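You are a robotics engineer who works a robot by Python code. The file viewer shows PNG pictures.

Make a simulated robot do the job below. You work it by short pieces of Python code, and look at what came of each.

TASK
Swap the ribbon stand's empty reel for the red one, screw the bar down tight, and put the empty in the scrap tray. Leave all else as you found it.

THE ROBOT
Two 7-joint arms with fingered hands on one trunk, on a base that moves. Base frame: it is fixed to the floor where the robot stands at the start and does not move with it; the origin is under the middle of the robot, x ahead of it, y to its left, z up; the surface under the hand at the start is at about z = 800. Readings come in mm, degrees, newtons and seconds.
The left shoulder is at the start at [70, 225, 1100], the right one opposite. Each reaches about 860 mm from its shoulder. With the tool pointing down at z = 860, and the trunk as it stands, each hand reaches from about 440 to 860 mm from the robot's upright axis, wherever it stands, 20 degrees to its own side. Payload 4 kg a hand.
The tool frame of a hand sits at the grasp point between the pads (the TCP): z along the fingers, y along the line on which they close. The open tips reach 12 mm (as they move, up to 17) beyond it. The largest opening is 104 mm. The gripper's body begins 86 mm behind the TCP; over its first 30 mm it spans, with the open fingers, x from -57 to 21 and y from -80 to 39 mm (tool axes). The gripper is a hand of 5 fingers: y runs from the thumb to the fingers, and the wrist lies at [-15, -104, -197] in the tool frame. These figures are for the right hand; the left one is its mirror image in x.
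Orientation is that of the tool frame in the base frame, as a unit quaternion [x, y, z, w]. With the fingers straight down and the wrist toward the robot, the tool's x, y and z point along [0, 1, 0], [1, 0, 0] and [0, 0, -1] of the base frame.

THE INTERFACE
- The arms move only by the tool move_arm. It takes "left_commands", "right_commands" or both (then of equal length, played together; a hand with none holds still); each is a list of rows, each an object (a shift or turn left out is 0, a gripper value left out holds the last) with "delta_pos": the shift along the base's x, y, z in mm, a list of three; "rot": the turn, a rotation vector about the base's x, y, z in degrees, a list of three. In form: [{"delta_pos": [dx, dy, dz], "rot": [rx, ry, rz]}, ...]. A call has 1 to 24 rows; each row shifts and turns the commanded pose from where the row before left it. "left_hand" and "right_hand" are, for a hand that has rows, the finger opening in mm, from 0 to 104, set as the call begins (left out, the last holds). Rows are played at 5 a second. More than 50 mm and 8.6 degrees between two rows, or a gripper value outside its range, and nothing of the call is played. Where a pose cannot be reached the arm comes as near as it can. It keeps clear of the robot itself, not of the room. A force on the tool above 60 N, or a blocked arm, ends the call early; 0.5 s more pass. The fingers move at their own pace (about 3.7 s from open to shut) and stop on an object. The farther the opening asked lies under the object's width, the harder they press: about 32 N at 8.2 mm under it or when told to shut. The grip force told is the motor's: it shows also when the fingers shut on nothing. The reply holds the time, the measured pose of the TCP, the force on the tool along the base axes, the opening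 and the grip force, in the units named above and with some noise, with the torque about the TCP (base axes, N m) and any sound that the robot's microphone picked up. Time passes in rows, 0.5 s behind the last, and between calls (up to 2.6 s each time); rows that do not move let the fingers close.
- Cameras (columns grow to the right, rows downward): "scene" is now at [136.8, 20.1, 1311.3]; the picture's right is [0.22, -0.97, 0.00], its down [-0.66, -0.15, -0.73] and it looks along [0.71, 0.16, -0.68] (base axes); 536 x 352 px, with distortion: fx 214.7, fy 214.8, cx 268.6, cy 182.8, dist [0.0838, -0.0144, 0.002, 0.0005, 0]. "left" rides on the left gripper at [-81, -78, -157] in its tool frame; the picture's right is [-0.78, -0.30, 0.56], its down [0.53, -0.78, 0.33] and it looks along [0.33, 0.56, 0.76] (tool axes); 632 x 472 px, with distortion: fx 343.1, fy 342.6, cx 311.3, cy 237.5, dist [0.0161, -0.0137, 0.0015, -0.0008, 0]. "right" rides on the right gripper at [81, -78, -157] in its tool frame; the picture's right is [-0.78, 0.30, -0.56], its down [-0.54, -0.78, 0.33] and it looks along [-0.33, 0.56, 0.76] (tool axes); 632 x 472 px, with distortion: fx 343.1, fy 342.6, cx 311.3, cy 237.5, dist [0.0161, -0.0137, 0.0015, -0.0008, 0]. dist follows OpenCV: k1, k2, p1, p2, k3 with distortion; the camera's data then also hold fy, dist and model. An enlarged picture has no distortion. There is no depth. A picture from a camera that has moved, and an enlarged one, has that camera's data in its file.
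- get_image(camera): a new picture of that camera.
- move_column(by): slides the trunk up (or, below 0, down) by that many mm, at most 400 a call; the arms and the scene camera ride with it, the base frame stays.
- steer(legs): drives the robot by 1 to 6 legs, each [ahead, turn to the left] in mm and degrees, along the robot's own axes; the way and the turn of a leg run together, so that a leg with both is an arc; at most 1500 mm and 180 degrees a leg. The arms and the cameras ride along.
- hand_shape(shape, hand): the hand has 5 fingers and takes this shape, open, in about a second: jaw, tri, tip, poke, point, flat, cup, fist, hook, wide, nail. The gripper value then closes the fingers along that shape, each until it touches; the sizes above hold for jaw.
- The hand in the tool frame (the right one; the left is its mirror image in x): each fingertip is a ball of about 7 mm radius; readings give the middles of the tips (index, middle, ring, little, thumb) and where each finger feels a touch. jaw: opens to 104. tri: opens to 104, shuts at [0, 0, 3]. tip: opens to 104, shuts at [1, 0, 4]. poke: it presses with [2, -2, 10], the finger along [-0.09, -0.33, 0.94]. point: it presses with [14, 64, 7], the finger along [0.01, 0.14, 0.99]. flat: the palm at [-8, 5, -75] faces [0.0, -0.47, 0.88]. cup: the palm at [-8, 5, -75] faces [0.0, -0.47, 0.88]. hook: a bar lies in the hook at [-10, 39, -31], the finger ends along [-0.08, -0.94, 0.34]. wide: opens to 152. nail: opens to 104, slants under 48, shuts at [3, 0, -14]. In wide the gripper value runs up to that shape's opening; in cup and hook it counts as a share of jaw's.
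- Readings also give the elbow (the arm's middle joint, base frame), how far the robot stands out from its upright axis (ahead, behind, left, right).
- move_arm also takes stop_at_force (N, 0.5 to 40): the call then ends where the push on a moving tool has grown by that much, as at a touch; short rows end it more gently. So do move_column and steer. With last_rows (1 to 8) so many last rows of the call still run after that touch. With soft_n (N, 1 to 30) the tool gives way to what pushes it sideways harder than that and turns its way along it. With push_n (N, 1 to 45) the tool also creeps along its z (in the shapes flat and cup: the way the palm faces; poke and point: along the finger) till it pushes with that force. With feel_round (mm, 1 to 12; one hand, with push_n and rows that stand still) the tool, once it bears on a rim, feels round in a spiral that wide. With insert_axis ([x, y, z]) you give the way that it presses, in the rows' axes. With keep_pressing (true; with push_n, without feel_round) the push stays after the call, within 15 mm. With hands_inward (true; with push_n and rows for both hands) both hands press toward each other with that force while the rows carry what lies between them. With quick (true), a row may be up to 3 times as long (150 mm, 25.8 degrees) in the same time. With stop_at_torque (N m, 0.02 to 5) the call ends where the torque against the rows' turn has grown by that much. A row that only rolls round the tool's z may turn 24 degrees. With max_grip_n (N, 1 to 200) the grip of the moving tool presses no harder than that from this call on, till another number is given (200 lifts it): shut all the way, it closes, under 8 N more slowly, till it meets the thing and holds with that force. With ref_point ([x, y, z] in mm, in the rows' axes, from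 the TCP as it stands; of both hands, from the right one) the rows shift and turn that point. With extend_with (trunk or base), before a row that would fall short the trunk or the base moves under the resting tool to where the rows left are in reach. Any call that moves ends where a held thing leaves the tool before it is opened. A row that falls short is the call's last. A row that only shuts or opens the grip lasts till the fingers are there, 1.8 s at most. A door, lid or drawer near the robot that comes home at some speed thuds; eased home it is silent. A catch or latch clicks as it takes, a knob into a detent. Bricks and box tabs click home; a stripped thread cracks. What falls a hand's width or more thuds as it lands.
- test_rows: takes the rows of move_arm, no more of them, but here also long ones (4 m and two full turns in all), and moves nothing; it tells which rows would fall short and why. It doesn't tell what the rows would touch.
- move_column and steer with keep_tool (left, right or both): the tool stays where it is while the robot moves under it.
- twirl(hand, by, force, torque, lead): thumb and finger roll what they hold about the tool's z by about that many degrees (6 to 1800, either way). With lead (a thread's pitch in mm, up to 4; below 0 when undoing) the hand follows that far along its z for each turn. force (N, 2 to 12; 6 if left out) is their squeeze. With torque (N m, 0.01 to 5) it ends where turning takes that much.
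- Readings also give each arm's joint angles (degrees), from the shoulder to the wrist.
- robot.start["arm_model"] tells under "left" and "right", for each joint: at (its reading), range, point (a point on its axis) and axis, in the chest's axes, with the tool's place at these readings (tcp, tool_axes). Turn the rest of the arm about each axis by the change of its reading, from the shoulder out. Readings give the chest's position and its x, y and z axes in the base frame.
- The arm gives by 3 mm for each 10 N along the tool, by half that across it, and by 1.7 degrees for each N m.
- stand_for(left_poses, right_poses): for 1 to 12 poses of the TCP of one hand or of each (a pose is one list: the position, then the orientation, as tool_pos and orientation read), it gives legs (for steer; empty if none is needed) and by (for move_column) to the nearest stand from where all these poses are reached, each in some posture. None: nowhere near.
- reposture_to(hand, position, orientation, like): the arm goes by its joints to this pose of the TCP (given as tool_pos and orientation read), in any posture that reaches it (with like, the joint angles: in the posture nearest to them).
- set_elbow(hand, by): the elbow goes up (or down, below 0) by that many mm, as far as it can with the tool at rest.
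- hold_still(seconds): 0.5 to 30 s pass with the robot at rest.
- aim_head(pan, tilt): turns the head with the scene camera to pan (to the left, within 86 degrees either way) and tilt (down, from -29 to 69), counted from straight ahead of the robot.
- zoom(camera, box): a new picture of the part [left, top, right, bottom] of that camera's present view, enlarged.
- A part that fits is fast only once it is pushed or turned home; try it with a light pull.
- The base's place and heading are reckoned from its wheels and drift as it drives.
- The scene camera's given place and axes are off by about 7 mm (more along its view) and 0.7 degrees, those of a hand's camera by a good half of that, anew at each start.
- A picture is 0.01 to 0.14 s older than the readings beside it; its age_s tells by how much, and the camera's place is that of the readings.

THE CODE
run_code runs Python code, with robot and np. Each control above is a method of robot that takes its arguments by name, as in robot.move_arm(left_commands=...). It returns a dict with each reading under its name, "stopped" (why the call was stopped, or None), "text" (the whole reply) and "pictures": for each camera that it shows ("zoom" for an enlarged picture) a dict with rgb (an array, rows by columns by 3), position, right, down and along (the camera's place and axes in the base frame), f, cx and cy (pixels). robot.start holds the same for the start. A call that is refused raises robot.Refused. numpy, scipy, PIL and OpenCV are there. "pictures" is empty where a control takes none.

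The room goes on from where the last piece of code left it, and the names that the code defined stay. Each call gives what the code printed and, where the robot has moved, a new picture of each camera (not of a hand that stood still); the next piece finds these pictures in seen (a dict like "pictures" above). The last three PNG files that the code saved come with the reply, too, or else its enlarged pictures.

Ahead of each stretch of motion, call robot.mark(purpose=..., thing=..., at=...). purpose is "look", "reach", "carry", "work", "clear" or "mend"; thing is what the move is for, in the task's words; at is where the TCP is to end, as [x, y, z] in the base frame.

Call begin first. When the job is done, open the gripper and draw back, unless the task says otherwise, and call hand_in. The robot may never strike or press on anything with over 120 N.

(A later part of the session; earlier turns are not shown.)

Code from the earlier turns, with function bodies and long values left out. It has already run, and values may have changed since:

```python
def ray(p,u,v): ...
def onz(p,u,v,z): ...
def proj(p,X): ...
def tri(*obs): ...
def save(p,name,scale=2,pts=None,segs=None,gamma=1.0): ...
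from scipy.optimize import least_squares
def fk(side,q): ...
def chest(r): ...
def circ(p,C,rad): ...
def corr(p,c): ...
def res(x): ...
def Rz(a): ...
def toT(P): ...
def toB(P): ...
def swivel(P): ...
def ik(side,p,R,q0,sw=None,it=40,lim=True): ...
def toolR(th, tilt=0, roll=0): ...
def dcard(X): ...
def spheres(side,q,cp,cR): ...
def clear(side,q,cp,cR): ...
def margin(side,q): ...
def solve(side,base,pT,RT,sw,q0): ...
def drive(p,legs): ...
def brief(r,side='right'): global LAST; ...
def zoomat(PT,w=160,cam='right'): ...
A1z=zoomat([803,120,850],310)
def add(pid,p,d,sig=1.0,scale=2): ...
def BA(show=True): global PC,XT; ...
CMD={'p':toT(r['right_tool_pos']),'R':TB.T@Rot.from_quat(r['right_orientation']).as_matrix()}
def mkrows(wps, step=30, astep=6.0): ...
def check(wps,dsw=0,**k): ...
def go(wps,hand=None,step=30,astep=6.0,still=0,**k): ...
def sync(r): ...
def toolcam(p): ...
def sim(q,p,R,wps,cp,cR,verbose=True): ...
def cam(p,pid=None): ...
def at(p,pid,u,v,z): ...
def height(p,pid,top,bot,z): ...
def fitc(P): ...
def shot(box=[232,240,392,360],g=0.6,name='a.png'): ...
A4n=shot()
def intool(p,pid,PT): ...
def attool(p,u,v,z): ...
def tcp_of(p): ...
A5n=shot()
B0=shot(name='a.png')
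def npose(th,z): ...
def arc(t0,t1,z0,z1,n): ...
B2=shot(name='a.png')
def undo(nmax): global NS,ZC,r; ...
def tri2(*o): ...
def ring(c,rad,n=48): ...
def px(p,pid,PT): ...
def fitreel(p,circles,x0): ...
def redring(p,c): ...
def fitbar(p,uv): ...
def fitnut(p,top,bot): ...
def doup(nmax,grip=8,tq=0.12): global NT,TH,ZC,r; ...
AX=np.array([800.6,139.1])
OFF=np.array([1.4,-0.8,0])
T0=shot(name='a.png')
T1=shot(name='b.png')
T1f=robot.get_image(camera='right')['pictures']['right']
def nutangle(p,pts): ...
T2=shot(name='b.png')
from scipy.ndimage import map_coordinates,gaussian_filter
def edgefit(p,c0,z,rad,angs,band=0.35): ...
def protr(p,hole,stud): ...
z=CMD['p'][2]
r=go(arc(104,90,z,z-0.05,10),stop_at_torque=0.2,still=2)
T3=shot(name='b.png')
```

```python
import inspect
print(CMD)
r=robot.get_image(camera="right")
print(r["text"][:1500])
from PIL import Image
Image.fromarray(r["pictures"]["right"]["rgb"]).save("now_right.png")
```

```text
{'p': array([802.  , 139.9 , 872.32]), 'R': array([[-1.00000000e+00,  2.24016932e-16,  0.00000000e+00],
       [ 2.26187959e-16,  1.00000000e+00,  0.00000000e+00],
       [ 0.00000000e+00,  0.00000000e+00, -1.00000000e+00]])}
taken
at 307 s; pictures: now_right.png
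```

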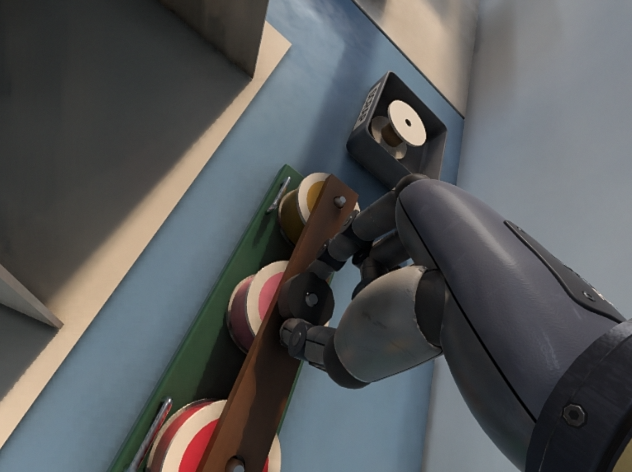

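```python
print(AX,OFF,npose(90,872.3)[0],npose(150,872.3)[0])
brief(LAST)
print(LAST['text'][:1800])
p0=shot(box=[247,255,367,345],name='n0.png')
```

```text
[800.6 139.1] [ 1.4 -0.8  0. ] [802.  139.9 872.3] [800.60717968 140.71243557 872.3       ]
t 307.1 stop None | T [801.1 139.4 868.2] th 90.9 z [ 0.001 -0.008 -1.   ] | F [ 1.  -0.5 -0.2] M [-0.05  0.03  0.24] w 22.1 g 22.2
   q [ 10.7  75.3 -42.4  85.4 -64.   35.1 112.9] sw 75 clr (24, 'cam-card') chest [ 182.7  142.3 1326.3]
clock: 307.1
left_tool_pos: [-47.3, 726.8, 1243.6]
left_orientation: [0.217, 0.976, 0.0, 0.0]
left_ft_force: [0.4, 0.5, -0.8]
left_mean force: [-0.07, -0.17, -0.28]
left_moment: [0.01, 0.0, 0.04]
left_gripper_width: 103.5
left_gripper_force: 0.0
left_shape: jaw
left_fingertips: [[-6.7, 58.1, 2.7], [10.8, 59.1, 3.6], [27.4, 59.9, -0.4], [42.2, 57.3, -19.3], [-0.3, -58.7, 2.5]]
left_joint angles: [5.8, 79.1, 26.3, 128.3, 79.5, -91.6, 32.9]
left_elbow: [-334.4, 510.6, 1274.8]
right_tool_pos: [713.4, 390.1, 868.2]
right_orientation: [-0.171, 0.985, -0.004, 0.001]
right_ft_force: [1.1, -0.2, -0.2]
right_mean force: [1.44, 0.91, -0.11]
right_moment: [-0.06, 0.01, 0.24]
right_gripper_width: 22.1
right_gripper_force: 22.2
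right_shape: tip
right_fingertips: [[1.0, 19.0, 4.0], [-7.9, -2.1, -58.5], [-26.8, -4.4, -66.2], [-36.6, -5.8, -70.0], [2.7, -19.9, 3.2]]
right_touch: [[1.3, 14.5, 3.6], -, -, -, [2.0, -15.3, 3.0]]
right_joint angles: [10.7, 75.3, -42.4, 85.4, -64.0, 35.1, 112.9]
right_elbow: [658.9, 58.4, 1233.7]
right joints allow a turn about the tool's z of: [10.0, -280.0]
trunk travel left (down, up): [-820.0, 120.0]
robot x, y, heading: [127.7, 194.5, 65.3]
stands out: [489.0, 270.0, 624.0, 605.0]
chest position: [127.1, 193.6, 1326.3]
chest axes: [[0.423, 0.9061, -0.0004], [-0.9061, 0.423, 0.0003], [0.0004, 0.0002, 1.0]]
head pan, tilt: [-50.0, 54.9]
at 307 s; pictures: n0.png
```

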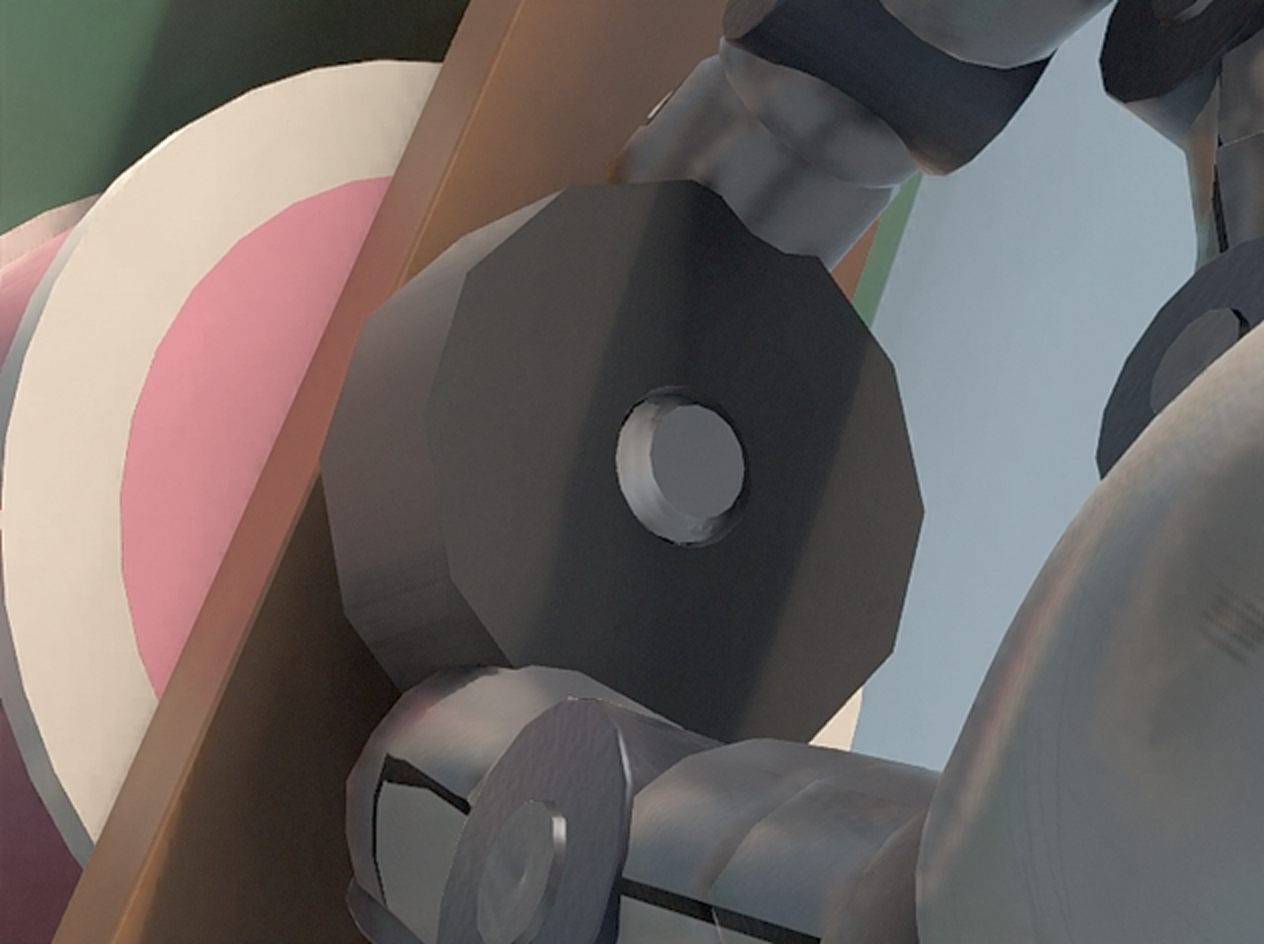

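```python
a0=nutangle(p0,[(468,273),(428,415),(455,585),(893,648),(924,512),(892,362),(567,186),(695,180)])
print(a0, protr(p0,(683,466),(697,460)))
check(arc(90,160,872.3,869,4))
```

```text
-10.0 (np.float64(1.26), np.float64(4.28), np.float64(3.0))
fixed 12 rows; worst (30, 'cam-card', [802.0, 140.0, 872.0]) err 0.0 q [ 54.  61. -83.  58. -59.  80.  52.] sw 75
minnorm 12 rows; worst (30, 'cam-card', [802.0, 140.0, 872.0]) err 0.0 q [ 36.  56. -49.  58. -78.  90.  56.] sw 97
every row is in reach
right fingertips at the last pose, as now bent (base frame): [[693.0, 390.0, 861.0], [713.0, 398.0, 924.0], [715.0, 416.0, 932.0], [717.0, 427.0, 936.0], [731.0, 388.0, 863.0]]
at 307 s; pictures: scene
```

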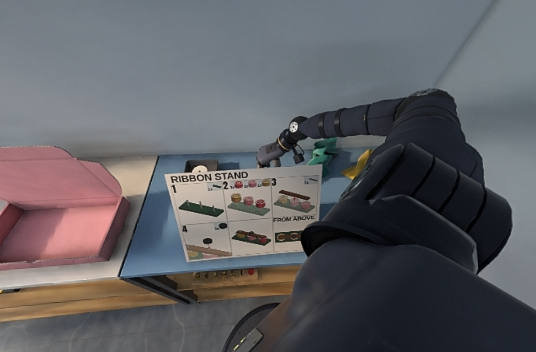

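```python
robot.mark(purpose="work",thing="the bar's nut",at=toB(np.r_[npose(120,868.2)[0]]).tolist())
r=go([(CMD['p'],None)]*2+arc(90,156,872.3,872.3,4),hand=38,astep=24)
p1=shot(box=[247,255,367,345],name='n1.png')
```

```text
t 309.6 stop None | T [799.4 140.  869.4] th 156.7 z [ 0.007  0.003 -1.   ] | F [-0.5 -0.5  0.6] M [-0.03  0.02  0.02] w 37.7 g 0.1
   q [ 34.7  57.7 -47.9  60.1 -76.7  88.   58.3] sw 96 clr (36, 'wrist-back') chest [ 180.8  143.3 1324.2]
   cmd [800.4 140.7 872.3] {"right joints allow a turn about the tool's z of": [80.0, -210.0]}
at 310 s; pictures: scene, right, n1.png
```

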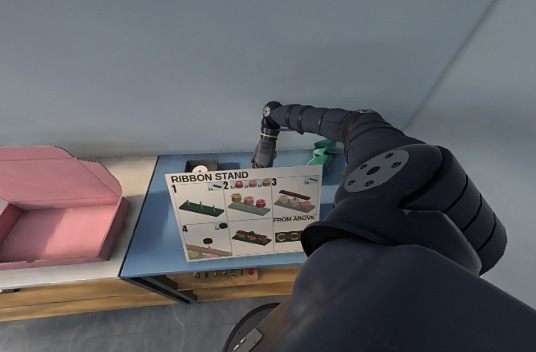

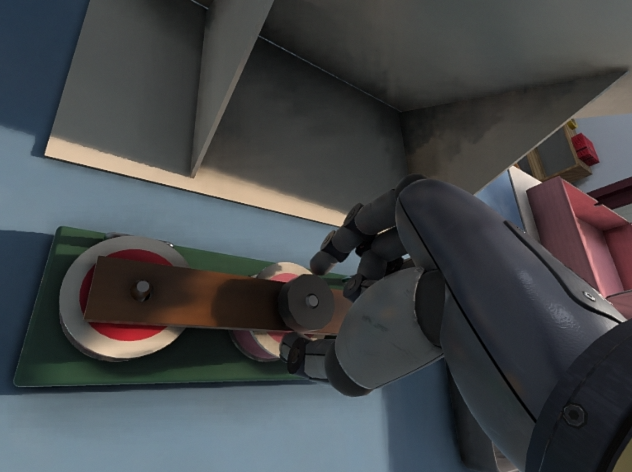

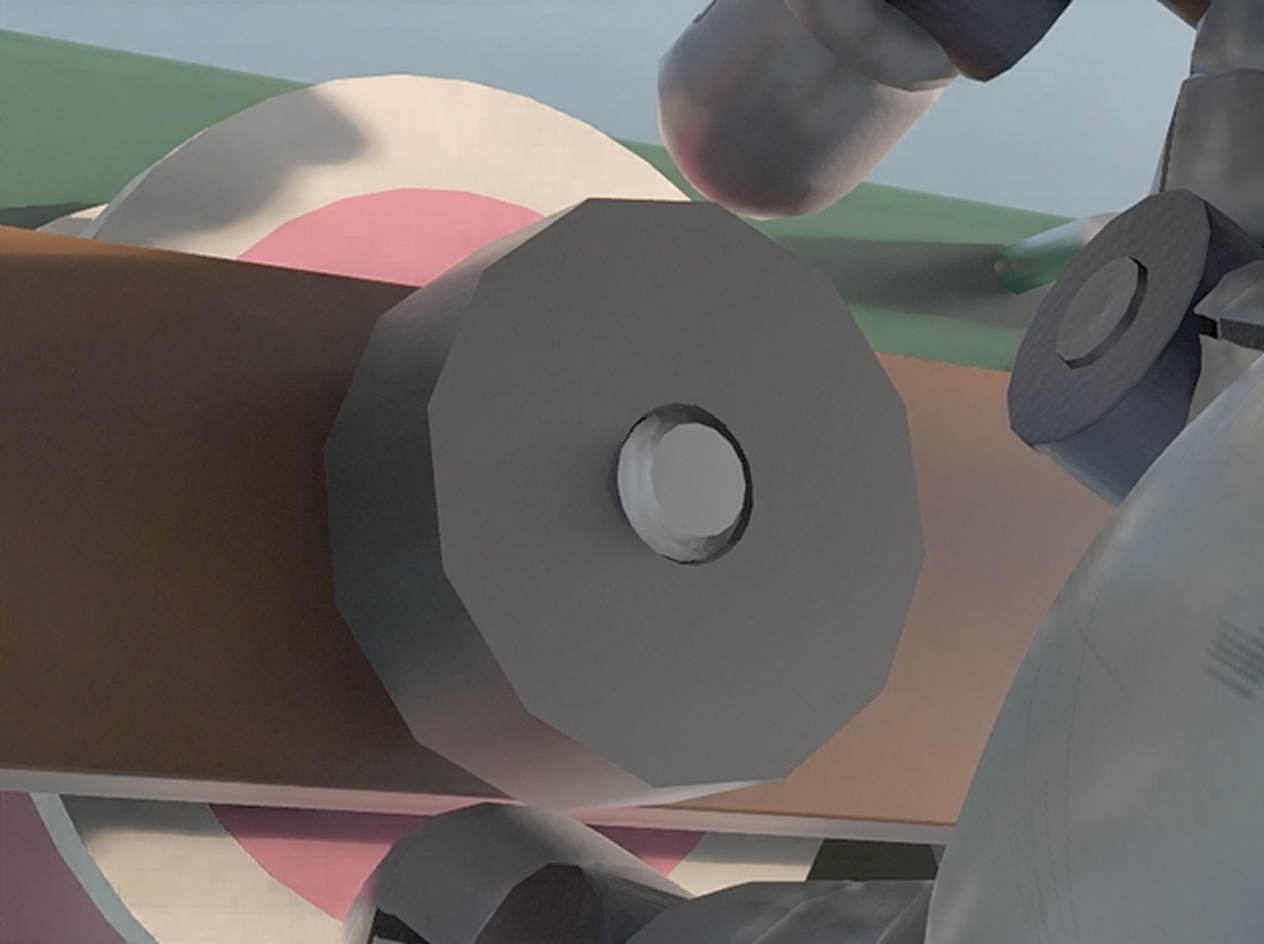

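```python
print(nutangle(p1,[(588,198),(714,202),(831,279),(906,409),(925,552),(886,691),(787,777),(656,787),(527,713),(443,569),(428,406),(482,272)]),protr(p1,(684,484),(698,478)))
```

```text
-9.4 (np.float64(1.16), np.float64(4.24), np.float64(2.98))
at 310 s; pictures: none, as the robot has not moved
```

```python
r=go([(CMD['p'],None)]*5+arc(156,102,872.3,872.3,18),hand=0,max_grip_n=24,stop_at_torque=0.33)
print([l for l in r['text'].split('\n') if 'sound' in l.lower() or 'stop' in l.lower() or 'touch' in l.lower()])
p2=shot(box=[247,255,367,345],name='n2.png')
```

```text
t 315.9 stop stopped in row 18 (right hand): the torque grew by the amount asked; the commanded pose is now the measured one | T [800.7 140.2 869.5] th 121.8 z [ 0.002  0.    -1.   ] | F [0.2 3.  0.6] M [0.02 0.02 0.33] w 24.0 g 24.0
   q [ 21.1  66.5 -41.8  71.7 -65.6  63.9  84.4] sw 88 clr (62, 'fore-card') chest [ 180.8  143.2 1324.2]
   cmd [800.7 140.2 869.5] {'right_touch': [[3.2, 14.2, 4.0], None, None, None, [1.0, -14.9, 2.3]], "right joints allow a turn about the tool's z of": [40.0, -250.0], 'stopped in row 18 (right hand)': 'the torque grew by the amount asked; the commanded pose is now the measured one'}
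['right_touch: [[3.2, 14.2, 4.0], -, -, -, [1.0, -14.9, 2.3]]', 'stopped in row 18 (right hand): the torque grew by the amount asked; the commanded pose is now the measured one']
at 316 s; pictures: scene, right, n2.png
```

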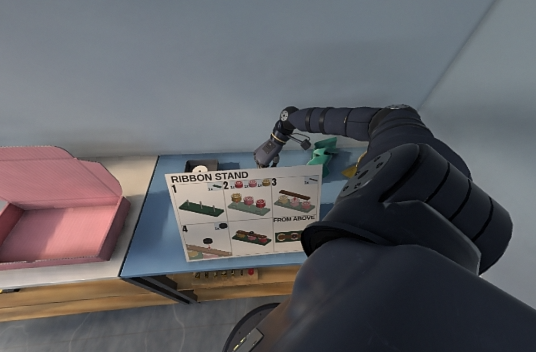

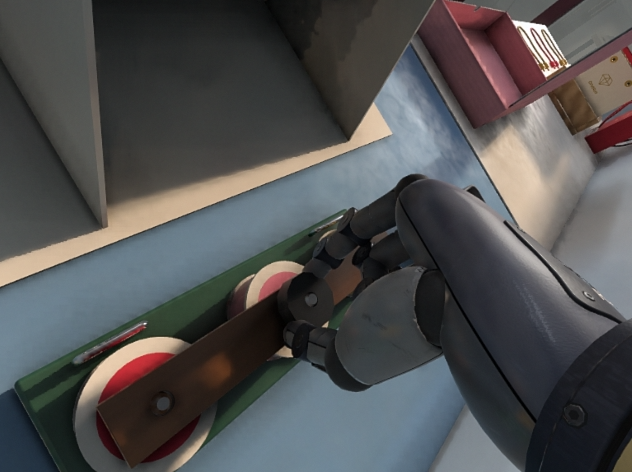

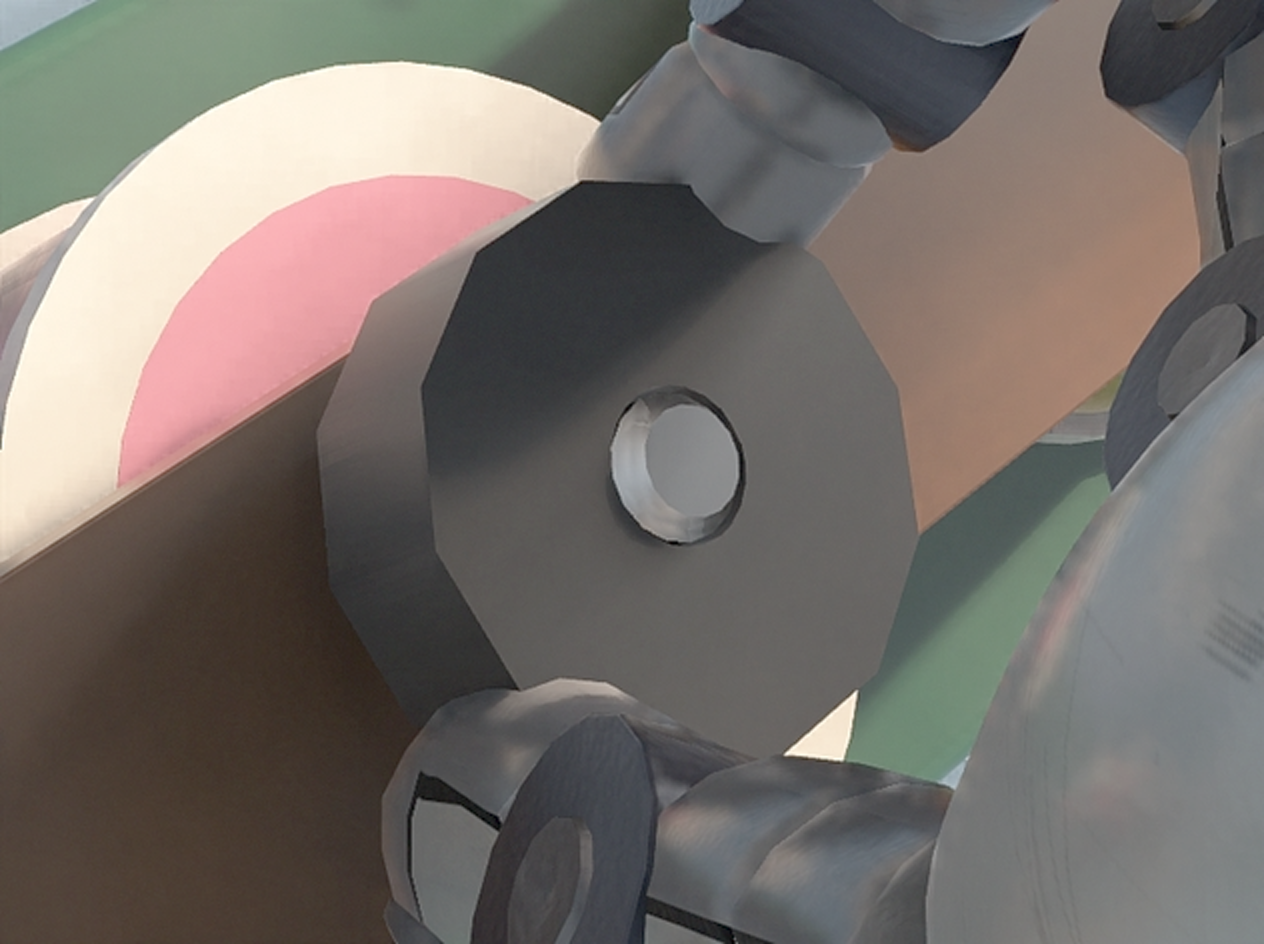

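```python
print(nutangle(p2,[(581,181),(476,252),(422,386),(436,551),(897,390),(918,535),(879,672)]),protr(p2,(678,465),(693,459)))
print(LAST['text'][600:1500])
vals=[]
for i in range(4):
    p=robot.zoom(camera='right',box=[247,255,367,345])['pictures']['zoom'];vals.append(protr(p,(678,465),(693,459))[0])
print(vals)
p3=shot(box=[120,365,220,440],name='pinR.png')
p4=shot(box=[290,283,334,316],name='stud.png')
print(at(seen['right'],None,163,403,862))
```

```text
-14.6 (np.float64(1.27), np.float64(4.26), np.float64(3.02))
gripper_width: 24.0
right_gripper_force: 24.0
right_shape: tip
right_fingertips: [[3.3, 17.3, 3.8], [-8.7, -2.3, -58.9], [-25.0, -5.5, -64.5], [-37.0, -5.8, -70.6], [-0.2, -19.8, 1.8]]
right_touch: [[3.2, 14.2, 4.0], -, -, -, [1.0, -14.9, 2.3]]
right_joint angles: [21.1, 66.5, -41.8, 71.7, -65.6, 63.9, 84.4]
right_elbow: [657.0, 92.1, 1196.5]
right joints allow a turn about the tool's z of: [40.0, -250.0]
trunk travel left (down, up): [-820.0, 120.0]
robot x, y, heading: [127.7, 194.5, 65.3]
stands out: [495.0, 270.0, 624.0, 614.0]
chest position: [125.0, 193.8, 1324.2]
chest axes: [[0.4228, 0.9062, -0.0006], [-0.9062, 0.4228, -0.0002], [0.0001, 0.0007, 1.0]]
head pan, tilt: [-50.0, 54.9]
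stopped in row 18 (right hand): the torque grew by the amount asked; the commanded pose is now the measured one
[np.float64(1.27), np.float64(1.27), np.float64(1.27), np.float64(1.28)]
[704.06991139  67.21450799 862.        ]
at 316 s; pictures: pinR.png, stud.png
```

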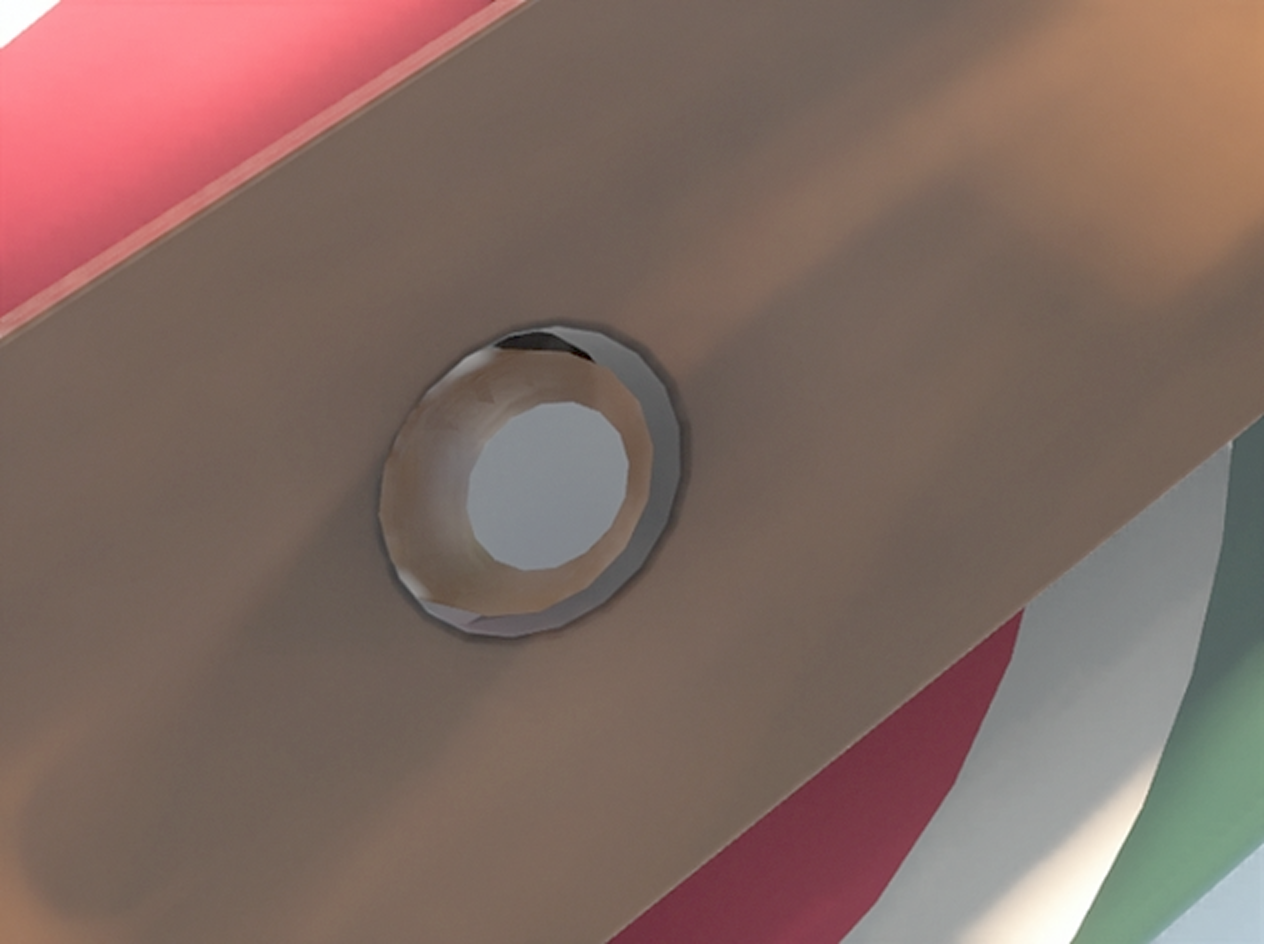

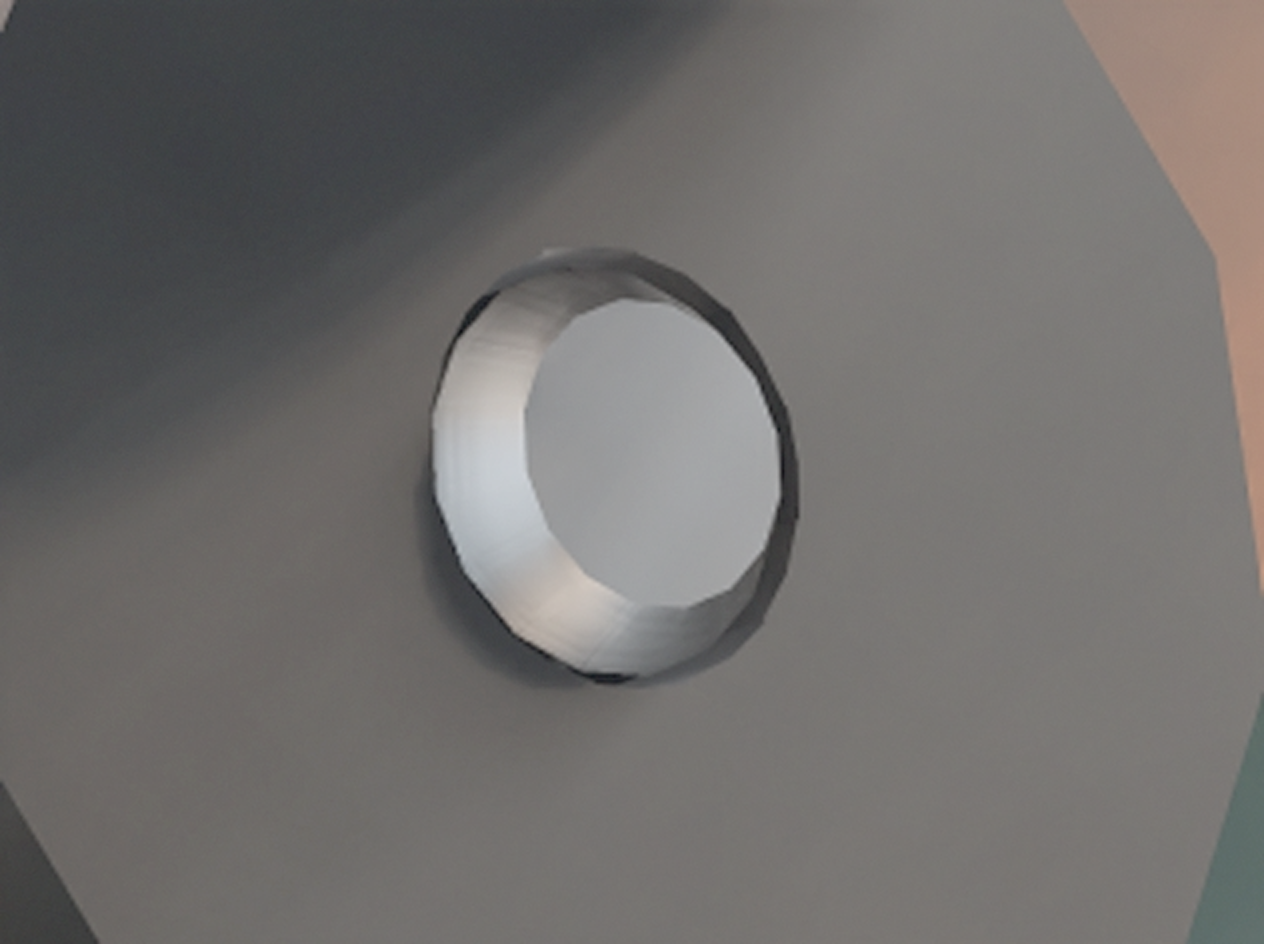

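```python
print(at(p3,None,548,485,862))
def info(p):
    c=cam(p);o=toT(c['position']);return o.round(0), round(np.degrees(np.arctan2(o[1]-139.2,o[0]-799.2))%360), round(p['f']), p['rgb'].shape
for k,v in list(globals().items()):
    if isinstance(v,dict) and 'rgb' in v:
        try: print(k,info(v))
        except Exception as e: print(k,'err',e)
    elif isinstance(v,dict) and 'right_moment' in v:
        print('  reply',k,v['clock'],v['right_moment'],v['right_gripper_force'])
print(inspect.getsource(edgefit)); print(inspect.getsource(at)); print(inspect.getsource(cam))
```

```text
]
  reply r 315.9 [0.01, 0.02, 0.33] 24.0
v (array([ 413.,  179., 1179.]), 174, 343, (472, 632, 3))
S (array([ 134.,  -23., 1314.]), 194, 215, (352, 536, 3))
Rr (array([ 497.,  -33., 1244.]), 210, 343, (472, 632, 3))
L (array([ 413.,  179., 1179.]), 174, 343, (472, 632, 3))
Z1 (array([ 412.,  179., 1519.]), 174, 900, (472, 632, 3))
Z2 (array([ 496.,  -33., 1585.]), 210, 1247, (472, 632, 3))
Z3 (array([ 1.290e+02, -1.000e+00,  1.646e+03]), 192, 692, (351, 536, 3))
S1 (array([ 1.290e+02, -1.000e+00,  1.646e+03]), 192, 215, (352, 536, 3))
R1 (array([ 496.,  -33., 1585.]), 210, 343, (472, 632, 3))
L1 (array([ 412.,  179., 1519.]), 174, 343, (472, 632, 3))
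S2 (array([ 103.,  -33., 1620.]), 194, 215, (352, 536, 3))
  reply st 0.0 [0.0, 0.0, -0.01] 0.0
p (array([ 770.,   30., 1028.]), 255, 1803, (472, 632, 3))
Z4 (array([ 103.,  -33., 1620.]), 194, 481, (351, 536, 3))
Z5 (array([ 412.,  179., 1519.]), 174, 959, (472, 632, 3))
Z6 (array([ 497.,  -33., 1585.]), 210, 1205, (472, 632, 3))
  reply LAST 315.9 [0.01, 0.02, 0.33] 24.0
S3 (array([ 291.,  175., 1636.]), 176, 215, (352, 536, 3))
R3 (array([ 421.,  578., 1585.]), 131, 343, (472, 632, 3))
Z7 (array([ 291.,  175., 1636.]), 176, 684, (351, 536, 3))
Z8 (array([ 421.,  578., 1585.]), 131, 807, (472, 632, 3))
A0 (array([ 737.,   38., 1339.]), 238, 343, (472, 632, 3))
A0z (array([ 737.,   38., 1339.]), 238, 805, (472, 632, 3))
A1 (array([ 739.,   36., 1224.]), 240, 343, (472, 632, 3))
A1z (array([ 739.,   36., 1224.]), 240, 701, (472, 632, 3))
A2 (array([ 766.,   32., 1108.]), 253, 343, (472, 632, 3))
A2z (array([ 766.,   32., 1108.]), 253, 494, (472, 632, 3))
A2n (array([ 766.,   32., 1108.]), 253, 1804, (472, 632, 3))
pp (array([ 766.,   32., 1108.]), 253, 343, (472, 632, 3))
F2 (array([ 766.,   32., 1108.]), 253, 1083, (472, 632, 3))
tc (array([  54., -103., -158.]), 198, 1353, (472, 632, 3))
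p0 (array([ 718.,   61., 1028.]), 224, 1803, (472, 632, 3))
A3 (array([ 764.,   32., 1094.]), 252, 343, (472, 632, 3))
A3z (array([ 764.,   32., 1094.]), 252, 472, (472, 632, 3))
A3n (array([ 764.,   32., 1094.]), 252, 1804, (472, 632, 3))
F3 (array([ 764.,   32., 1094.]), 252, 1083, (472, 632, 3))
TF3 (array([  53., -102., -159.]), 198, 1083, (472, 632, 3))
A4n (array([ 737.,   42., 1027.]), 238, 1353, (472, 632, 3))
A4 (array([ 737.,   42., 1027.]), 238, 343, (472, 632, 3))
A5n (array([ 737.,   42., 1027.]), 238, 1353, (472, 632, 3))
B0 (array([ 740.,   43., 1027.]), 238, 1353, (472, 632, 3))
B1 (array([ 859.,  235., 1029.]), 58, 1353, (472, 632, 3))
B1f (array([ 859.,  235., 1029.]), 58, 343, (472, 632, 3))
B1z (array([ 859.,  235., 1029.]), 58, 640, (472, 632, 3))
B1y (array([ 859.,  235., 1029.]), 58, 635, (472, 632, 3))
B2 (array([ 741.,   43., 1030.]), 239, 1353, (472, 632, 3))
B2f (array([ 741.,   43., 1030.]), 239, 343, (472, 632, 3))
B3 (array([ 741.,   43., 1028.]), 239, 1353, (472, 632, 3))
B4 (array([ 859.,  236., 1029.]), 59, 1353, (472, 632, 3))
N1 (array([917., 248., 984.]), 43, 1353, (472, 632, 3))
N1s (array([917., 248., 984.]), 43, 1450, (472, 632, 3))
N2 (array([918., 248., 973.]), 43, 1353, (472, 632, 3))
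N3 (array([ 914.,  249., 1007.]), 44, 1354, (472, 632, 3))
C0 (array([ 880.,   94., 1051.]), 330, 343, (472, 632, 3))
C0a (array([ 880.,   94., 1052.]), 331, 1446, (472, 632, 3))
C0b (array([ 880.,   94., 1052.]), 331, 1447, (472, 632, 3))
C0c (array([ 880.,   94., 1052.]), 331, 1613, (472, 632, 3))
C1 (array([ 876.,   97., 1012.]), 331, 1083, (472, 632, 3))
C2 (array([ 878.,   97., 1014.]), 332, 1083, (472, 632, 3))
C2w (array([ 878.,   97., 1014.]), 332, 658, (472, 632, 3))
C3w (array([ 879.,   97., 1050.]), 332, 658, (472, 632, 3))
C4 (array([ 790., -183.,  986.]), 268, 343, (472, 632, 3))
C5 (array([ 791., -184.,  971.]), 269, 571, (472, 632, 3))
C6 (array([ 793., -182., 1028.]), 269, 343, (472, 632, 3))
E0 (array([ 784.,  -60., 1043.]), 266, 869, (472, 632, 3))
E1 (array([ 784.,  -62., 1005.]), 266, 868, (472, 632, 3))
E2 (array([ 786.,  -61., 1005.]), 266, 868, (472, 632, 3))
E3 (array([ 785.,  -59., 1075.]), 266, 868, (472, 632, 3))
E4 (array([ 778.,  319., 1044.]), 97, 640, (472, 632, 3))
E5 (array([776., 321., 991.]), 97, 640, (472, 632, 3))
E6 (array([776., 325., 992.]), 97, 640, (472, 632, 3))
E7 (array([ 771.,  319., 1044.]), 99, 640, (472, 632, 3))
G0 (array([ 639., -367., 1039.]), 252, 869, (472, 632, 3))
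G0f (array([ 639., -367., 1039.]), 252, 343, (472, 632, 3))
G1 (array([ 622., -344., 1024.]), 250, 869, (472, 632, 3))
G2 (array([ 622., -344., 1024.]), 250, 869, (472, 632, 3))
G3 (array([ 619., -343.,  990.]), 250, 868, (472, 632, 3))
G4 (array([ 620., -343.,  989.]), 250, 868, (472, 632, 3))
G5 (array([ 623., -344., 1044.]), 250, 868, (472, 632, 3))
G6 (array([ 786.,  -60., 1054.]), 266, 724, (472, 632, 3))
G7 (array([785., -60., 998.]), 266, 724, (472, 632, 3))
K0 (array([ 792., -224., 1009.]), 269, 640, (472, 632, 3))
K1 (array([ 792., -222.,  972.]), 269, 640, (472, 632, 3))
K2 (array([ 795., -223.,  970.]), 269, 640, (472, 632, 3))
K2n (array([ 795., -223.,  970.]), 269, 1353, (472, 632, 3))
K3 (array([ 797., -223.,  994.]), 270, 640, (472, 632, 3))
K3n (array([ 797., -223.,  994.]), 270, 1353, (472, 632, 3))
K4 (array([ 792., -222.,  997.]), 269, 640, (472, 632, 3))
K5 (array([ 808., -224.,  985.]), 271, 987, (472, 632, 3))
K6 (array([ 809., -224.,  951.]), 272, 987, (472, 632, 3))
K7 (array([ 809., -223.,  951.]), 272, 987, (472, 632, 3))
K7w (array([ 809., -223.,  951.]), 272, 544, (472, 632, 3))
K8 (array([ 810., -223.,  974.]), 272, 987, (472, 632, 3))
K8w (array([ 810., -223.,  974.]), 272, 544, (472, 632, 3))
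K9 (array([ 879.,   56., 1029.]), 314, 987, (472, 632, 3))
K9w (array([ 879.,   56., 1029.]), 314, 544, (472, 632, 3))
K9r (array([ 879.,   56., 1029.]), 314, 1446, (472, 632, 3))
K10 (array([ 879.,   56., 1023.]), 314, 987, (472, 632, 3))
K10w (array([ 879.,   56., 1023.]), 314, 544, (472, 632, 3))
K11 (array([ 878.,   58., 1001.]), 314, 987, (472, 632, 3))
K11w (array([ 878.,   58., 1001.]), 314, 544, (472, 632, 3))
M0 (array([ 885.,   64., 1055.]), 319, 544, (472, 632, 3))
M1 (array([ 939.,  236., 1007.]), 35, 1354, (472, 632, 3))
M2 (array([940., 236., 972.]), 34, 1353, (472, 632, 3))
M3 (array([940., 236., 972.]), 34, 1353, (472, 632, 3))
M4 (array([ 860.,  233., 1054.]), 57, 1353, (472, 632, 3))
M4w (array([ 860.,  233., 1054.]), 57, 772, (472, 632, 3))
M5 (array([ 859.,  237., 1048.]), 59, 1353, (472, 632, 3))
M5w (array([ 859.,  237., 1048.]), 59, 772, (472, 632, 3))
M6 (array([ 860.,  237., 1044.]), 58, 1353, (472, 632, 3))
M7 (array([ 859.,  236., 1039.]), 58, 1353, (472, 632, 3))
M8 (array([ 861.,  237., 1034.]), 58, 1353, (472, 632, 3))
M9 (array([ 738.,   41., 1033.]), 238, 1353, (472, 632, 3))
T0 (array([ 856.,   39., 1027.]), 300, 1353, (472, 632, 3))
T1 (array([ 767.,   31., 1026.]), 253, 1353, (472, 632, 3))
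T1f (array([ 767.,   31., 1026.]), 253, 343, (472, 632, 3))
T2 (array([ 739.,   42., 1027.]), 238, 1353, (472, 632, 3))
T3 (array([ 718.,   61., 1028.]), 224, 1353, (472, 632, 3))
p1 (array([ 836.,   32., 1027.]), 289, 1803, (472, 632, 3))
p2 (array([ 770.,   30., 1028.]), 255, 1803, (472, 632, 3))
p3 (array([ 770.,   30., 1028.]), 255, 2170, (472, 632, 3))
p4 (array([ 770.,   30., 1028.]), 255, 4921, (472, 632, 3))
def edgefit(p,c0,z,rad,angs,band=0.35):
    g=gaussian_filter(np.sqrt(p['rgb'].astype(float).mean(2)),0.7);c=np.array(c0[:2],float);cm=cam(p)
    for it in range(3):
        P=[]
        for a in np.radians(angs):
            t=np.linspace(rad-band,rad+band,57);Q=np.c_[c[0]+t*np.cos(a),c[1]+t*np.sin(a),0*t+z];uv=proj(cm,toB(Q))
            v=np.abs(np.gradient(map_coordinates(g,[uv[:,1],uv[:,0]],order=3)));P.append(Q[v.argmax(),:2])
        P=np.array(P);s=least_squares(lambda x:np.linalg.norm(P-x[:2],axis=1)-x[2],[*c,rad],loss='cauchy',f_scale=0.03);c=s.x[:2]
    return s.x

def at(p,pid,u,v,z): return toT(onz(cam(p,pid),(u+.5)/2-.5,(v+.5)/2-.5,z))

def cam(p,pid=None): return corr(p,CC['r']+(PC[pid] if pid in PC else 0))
at 316 s; pictures: none, as the robot has not moved
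```

```python
print('pinR',at(p3,None,548,485,862),'stud',at(p2,None,693,459,872.6))
T4=robot.zoom(camera='right',box=[232,240,392,360])['pictures']['zoom']
def gm(p): return (255*(p['rgb']/255.)**0.6).astype(np.uint8)
im=np.vstack([np.hstack([gm(A5n),gm(T1),gm(T2)]),np.hstack([gm(T3),gm(T4),gm(B0)])])
Image.fromarray(im).save('cmp.png')
```

```text
pinR [797.35719361  55.2702277  862.        ] stud [798.57670894 139.84452072 872.6       ]
at 316 s; pictures: cmp.png
```

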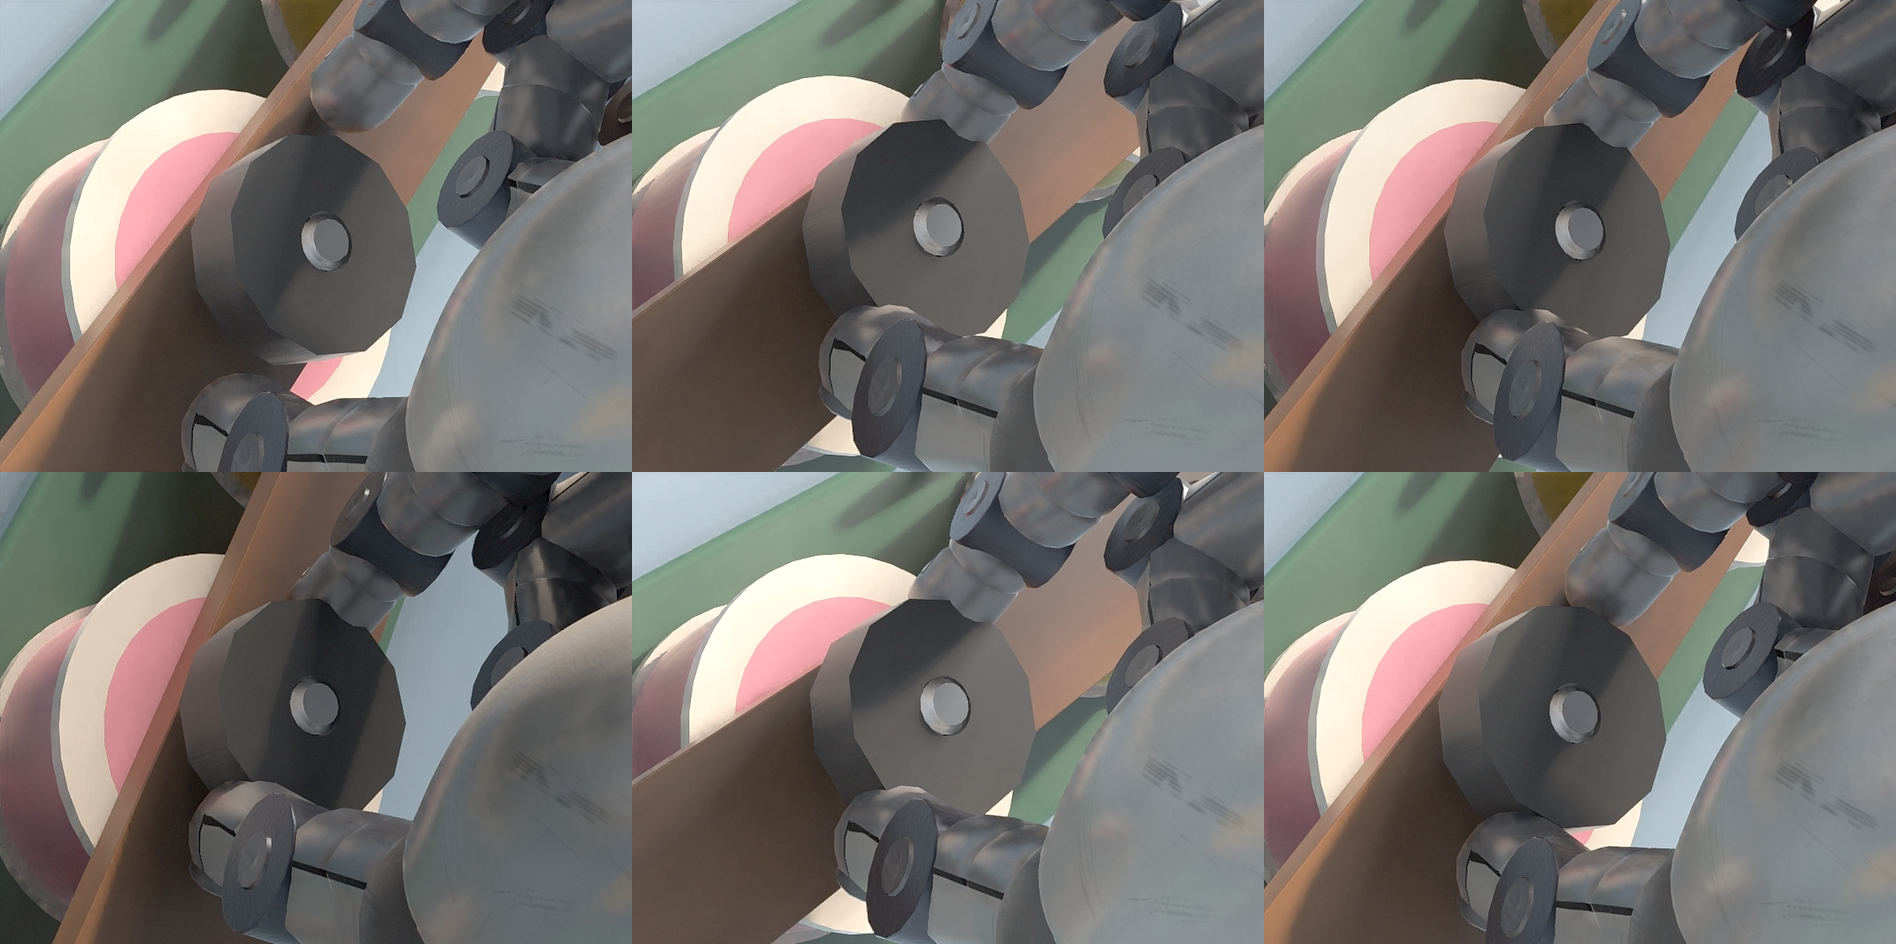

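```python
for n,p,h,s in [('A5n',A5n,(326,241),(332,239)),('B0',B0,(311,242),(317,240)),('T1',T1,(306,227),(312,225)),('T2',T2,(316,230),(322,228)),('T3',T3,(315,234),(321,232)),('T4',T4,(313,234),(319,231))]:
    print(n,protr(p,(2*h[0],2*h[1]),(2*s[0],2*s[1])))
def nang(p,h):
    # 12-gon fit of the top face's outline
    g=gaussian_filter(np.sqrt(p['rgb'].astype(float)),(0.7,0.7,0));cm=cam(p)
    c=edgefit(p,at(p,None,2*h[0],2*h[1],871),871,4.3,np.arange(0,360,4))[:2];best=[]
    A=np.radians(np.arange(0,360,1.))
    for a0 in np.arange(0,30,1.):
      for Rr_ in np.arange(15,17,0.1):
        rr=Rr_*np.cos(np.pi/12)/np.cos((A-np.radians(a0))%(np.pi/6)-np.pi/12);v=[]
        for d in(-.12,.12):
            uv=proj(cm,toB(np.c_[c[0]+(rr+d)*np.cos(A),c[1]+(rr+d)*np.sin(A),0*A+871]));v.append(np.array([map_coordinates(g[...,k],[uv[:,1],uv[:,0]],order=1) for k in range(3)]))
        best.append((np.sqrt(np.linalg.norm(v[0]-v[1],axis=0)).sum(),a0,round(Rr_,1)))
    return max(best)
for n,p,h in [('A5n',A5n,(326,241)),('T1',T1,(306,227)),('T2',T2,(316,230)),('T3',T3,(315,234)),('T4',T4,(313,234))]: print(n,nang(p,h))
```

```text
A5n (np.float64(1.13), np.float64(4.31), np.float64(3.0))
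B0 (np.float64(1.14), np.float64(4.31), np.float64(3.0))
T1 (np.float64(1.23), np.float64(4.24), np.float64(2.99))
T2 (np.float64(1.27), np.float64(4.28), np.float64(2.99))
T3 (np.float64(1.29), np.float64(4.27), np.float64(3.0))
T4 (np.float64(1.31), np.float64(4.25), np.float64(3.01))
A5n (np.float64(603.8923250967853), np.float64(29.0), np.float64(16.0))
T1 (np.float64(537.475557613672), np.float64(18.0), np.float64(15.8))
T2 (np.float64(507.6783973501557), np.float64(5.0), np.float64(15.9))
T3 (np.float64(495.9541268760008), np.float64(20.0), np.float64(15.9))
T4 (np.float64(516.8116562901741), np.float64(15.0), np.float64(16.0))
at 316 s; pictures: none, as the robot has not moved
```

```python
p_=CMD['p'].copy()
wps=[(p_,None)]*2+[(p_+[0,0,30],None,15),([795,139,1130],toolR(112),30)]
check(wps)
```

```text
fixed 12 rows; worst (64, 'fore-card', [801.0, 140.0, 869.0]) err 233.0 q [-66.  74. 105. 110. -52.  71. 111.] sw 121
minnorm 12 rows; worst (64, 'fore-card', [801.0, 140.0, 869.0]) err 0.0 q [ 29.  93. -30.  96. -54.  71. 113.] sw 87
every row is in reach
right fingertips at the last pose, as now bent (base frame): [[694.0, 400.0, 1125.0], [715.0, 392.0, 1189.0], [730.0, 401.0, 1195.0], [740.0, 408.0, 1200.0], [721.0, 373.0, 1128.0]]
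at 316 s; pictures: scene
```

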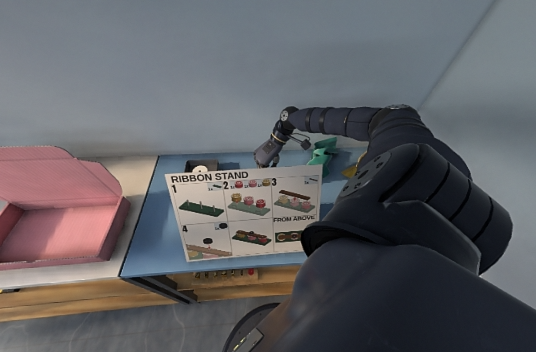

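```python
robot.mark(purpose="clear",thing="the bar's nut",at=toB(np.array([795,139,1130.])).tolist())
r=go(wps,hand=50,max_grip_n=200)
print([l for l in r['text'].split('\n') if 'sound' in l.lower() or 'stop' in l.lower()])
```

```text
t 319.6 stop None | T [ 795.   139.  1129.5] th 111.7 z [ 0.004 -0.006 -1.   ] | F [ 0.8  1.  -0.7] M [-0.02  0.01 -0.02] w 50.0 g 0.0
   q [ 29.1  92.3 -30.8  96.7 -55.2  71.  113.7] sw 87 clr (88, 'wrist-back') chest [ 181.   141.2 1325.2]
   cmd [ 795.  139. 1130.] {"right joints allow a turn about the tool's z of": [70.0, -300.0]}
[]
at 320 s; pictures: scene, right
```

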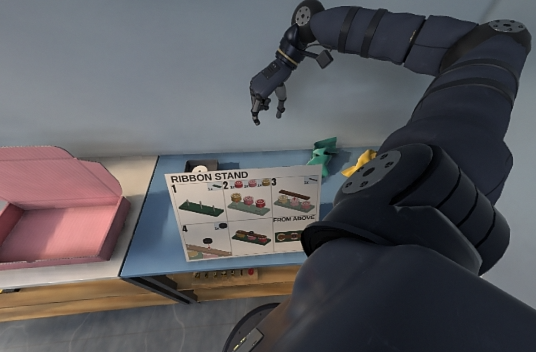

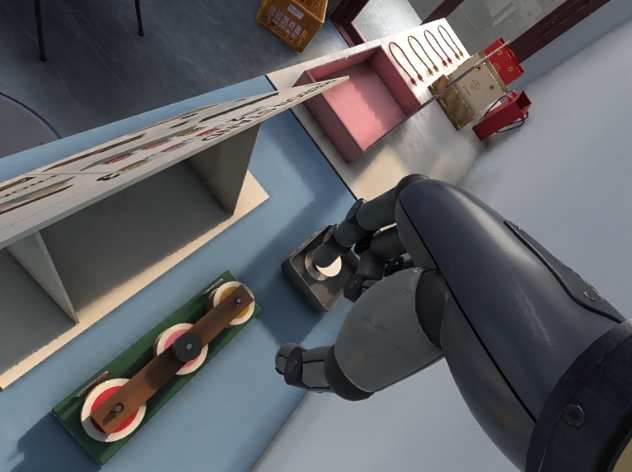

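```python
f1=shot(box=[30,255,310,470],name='f1.png')
f2=robot.zoom(camera='scene',box=[155,145,335,270])['pictures']['zoom'];save(f2,'f2.png',gamma=0.7)
save(A1z,'f0.png',gamma=0.6)
```

```text
at 320 s; pictures: f1.png, f2.png, f0.png
```

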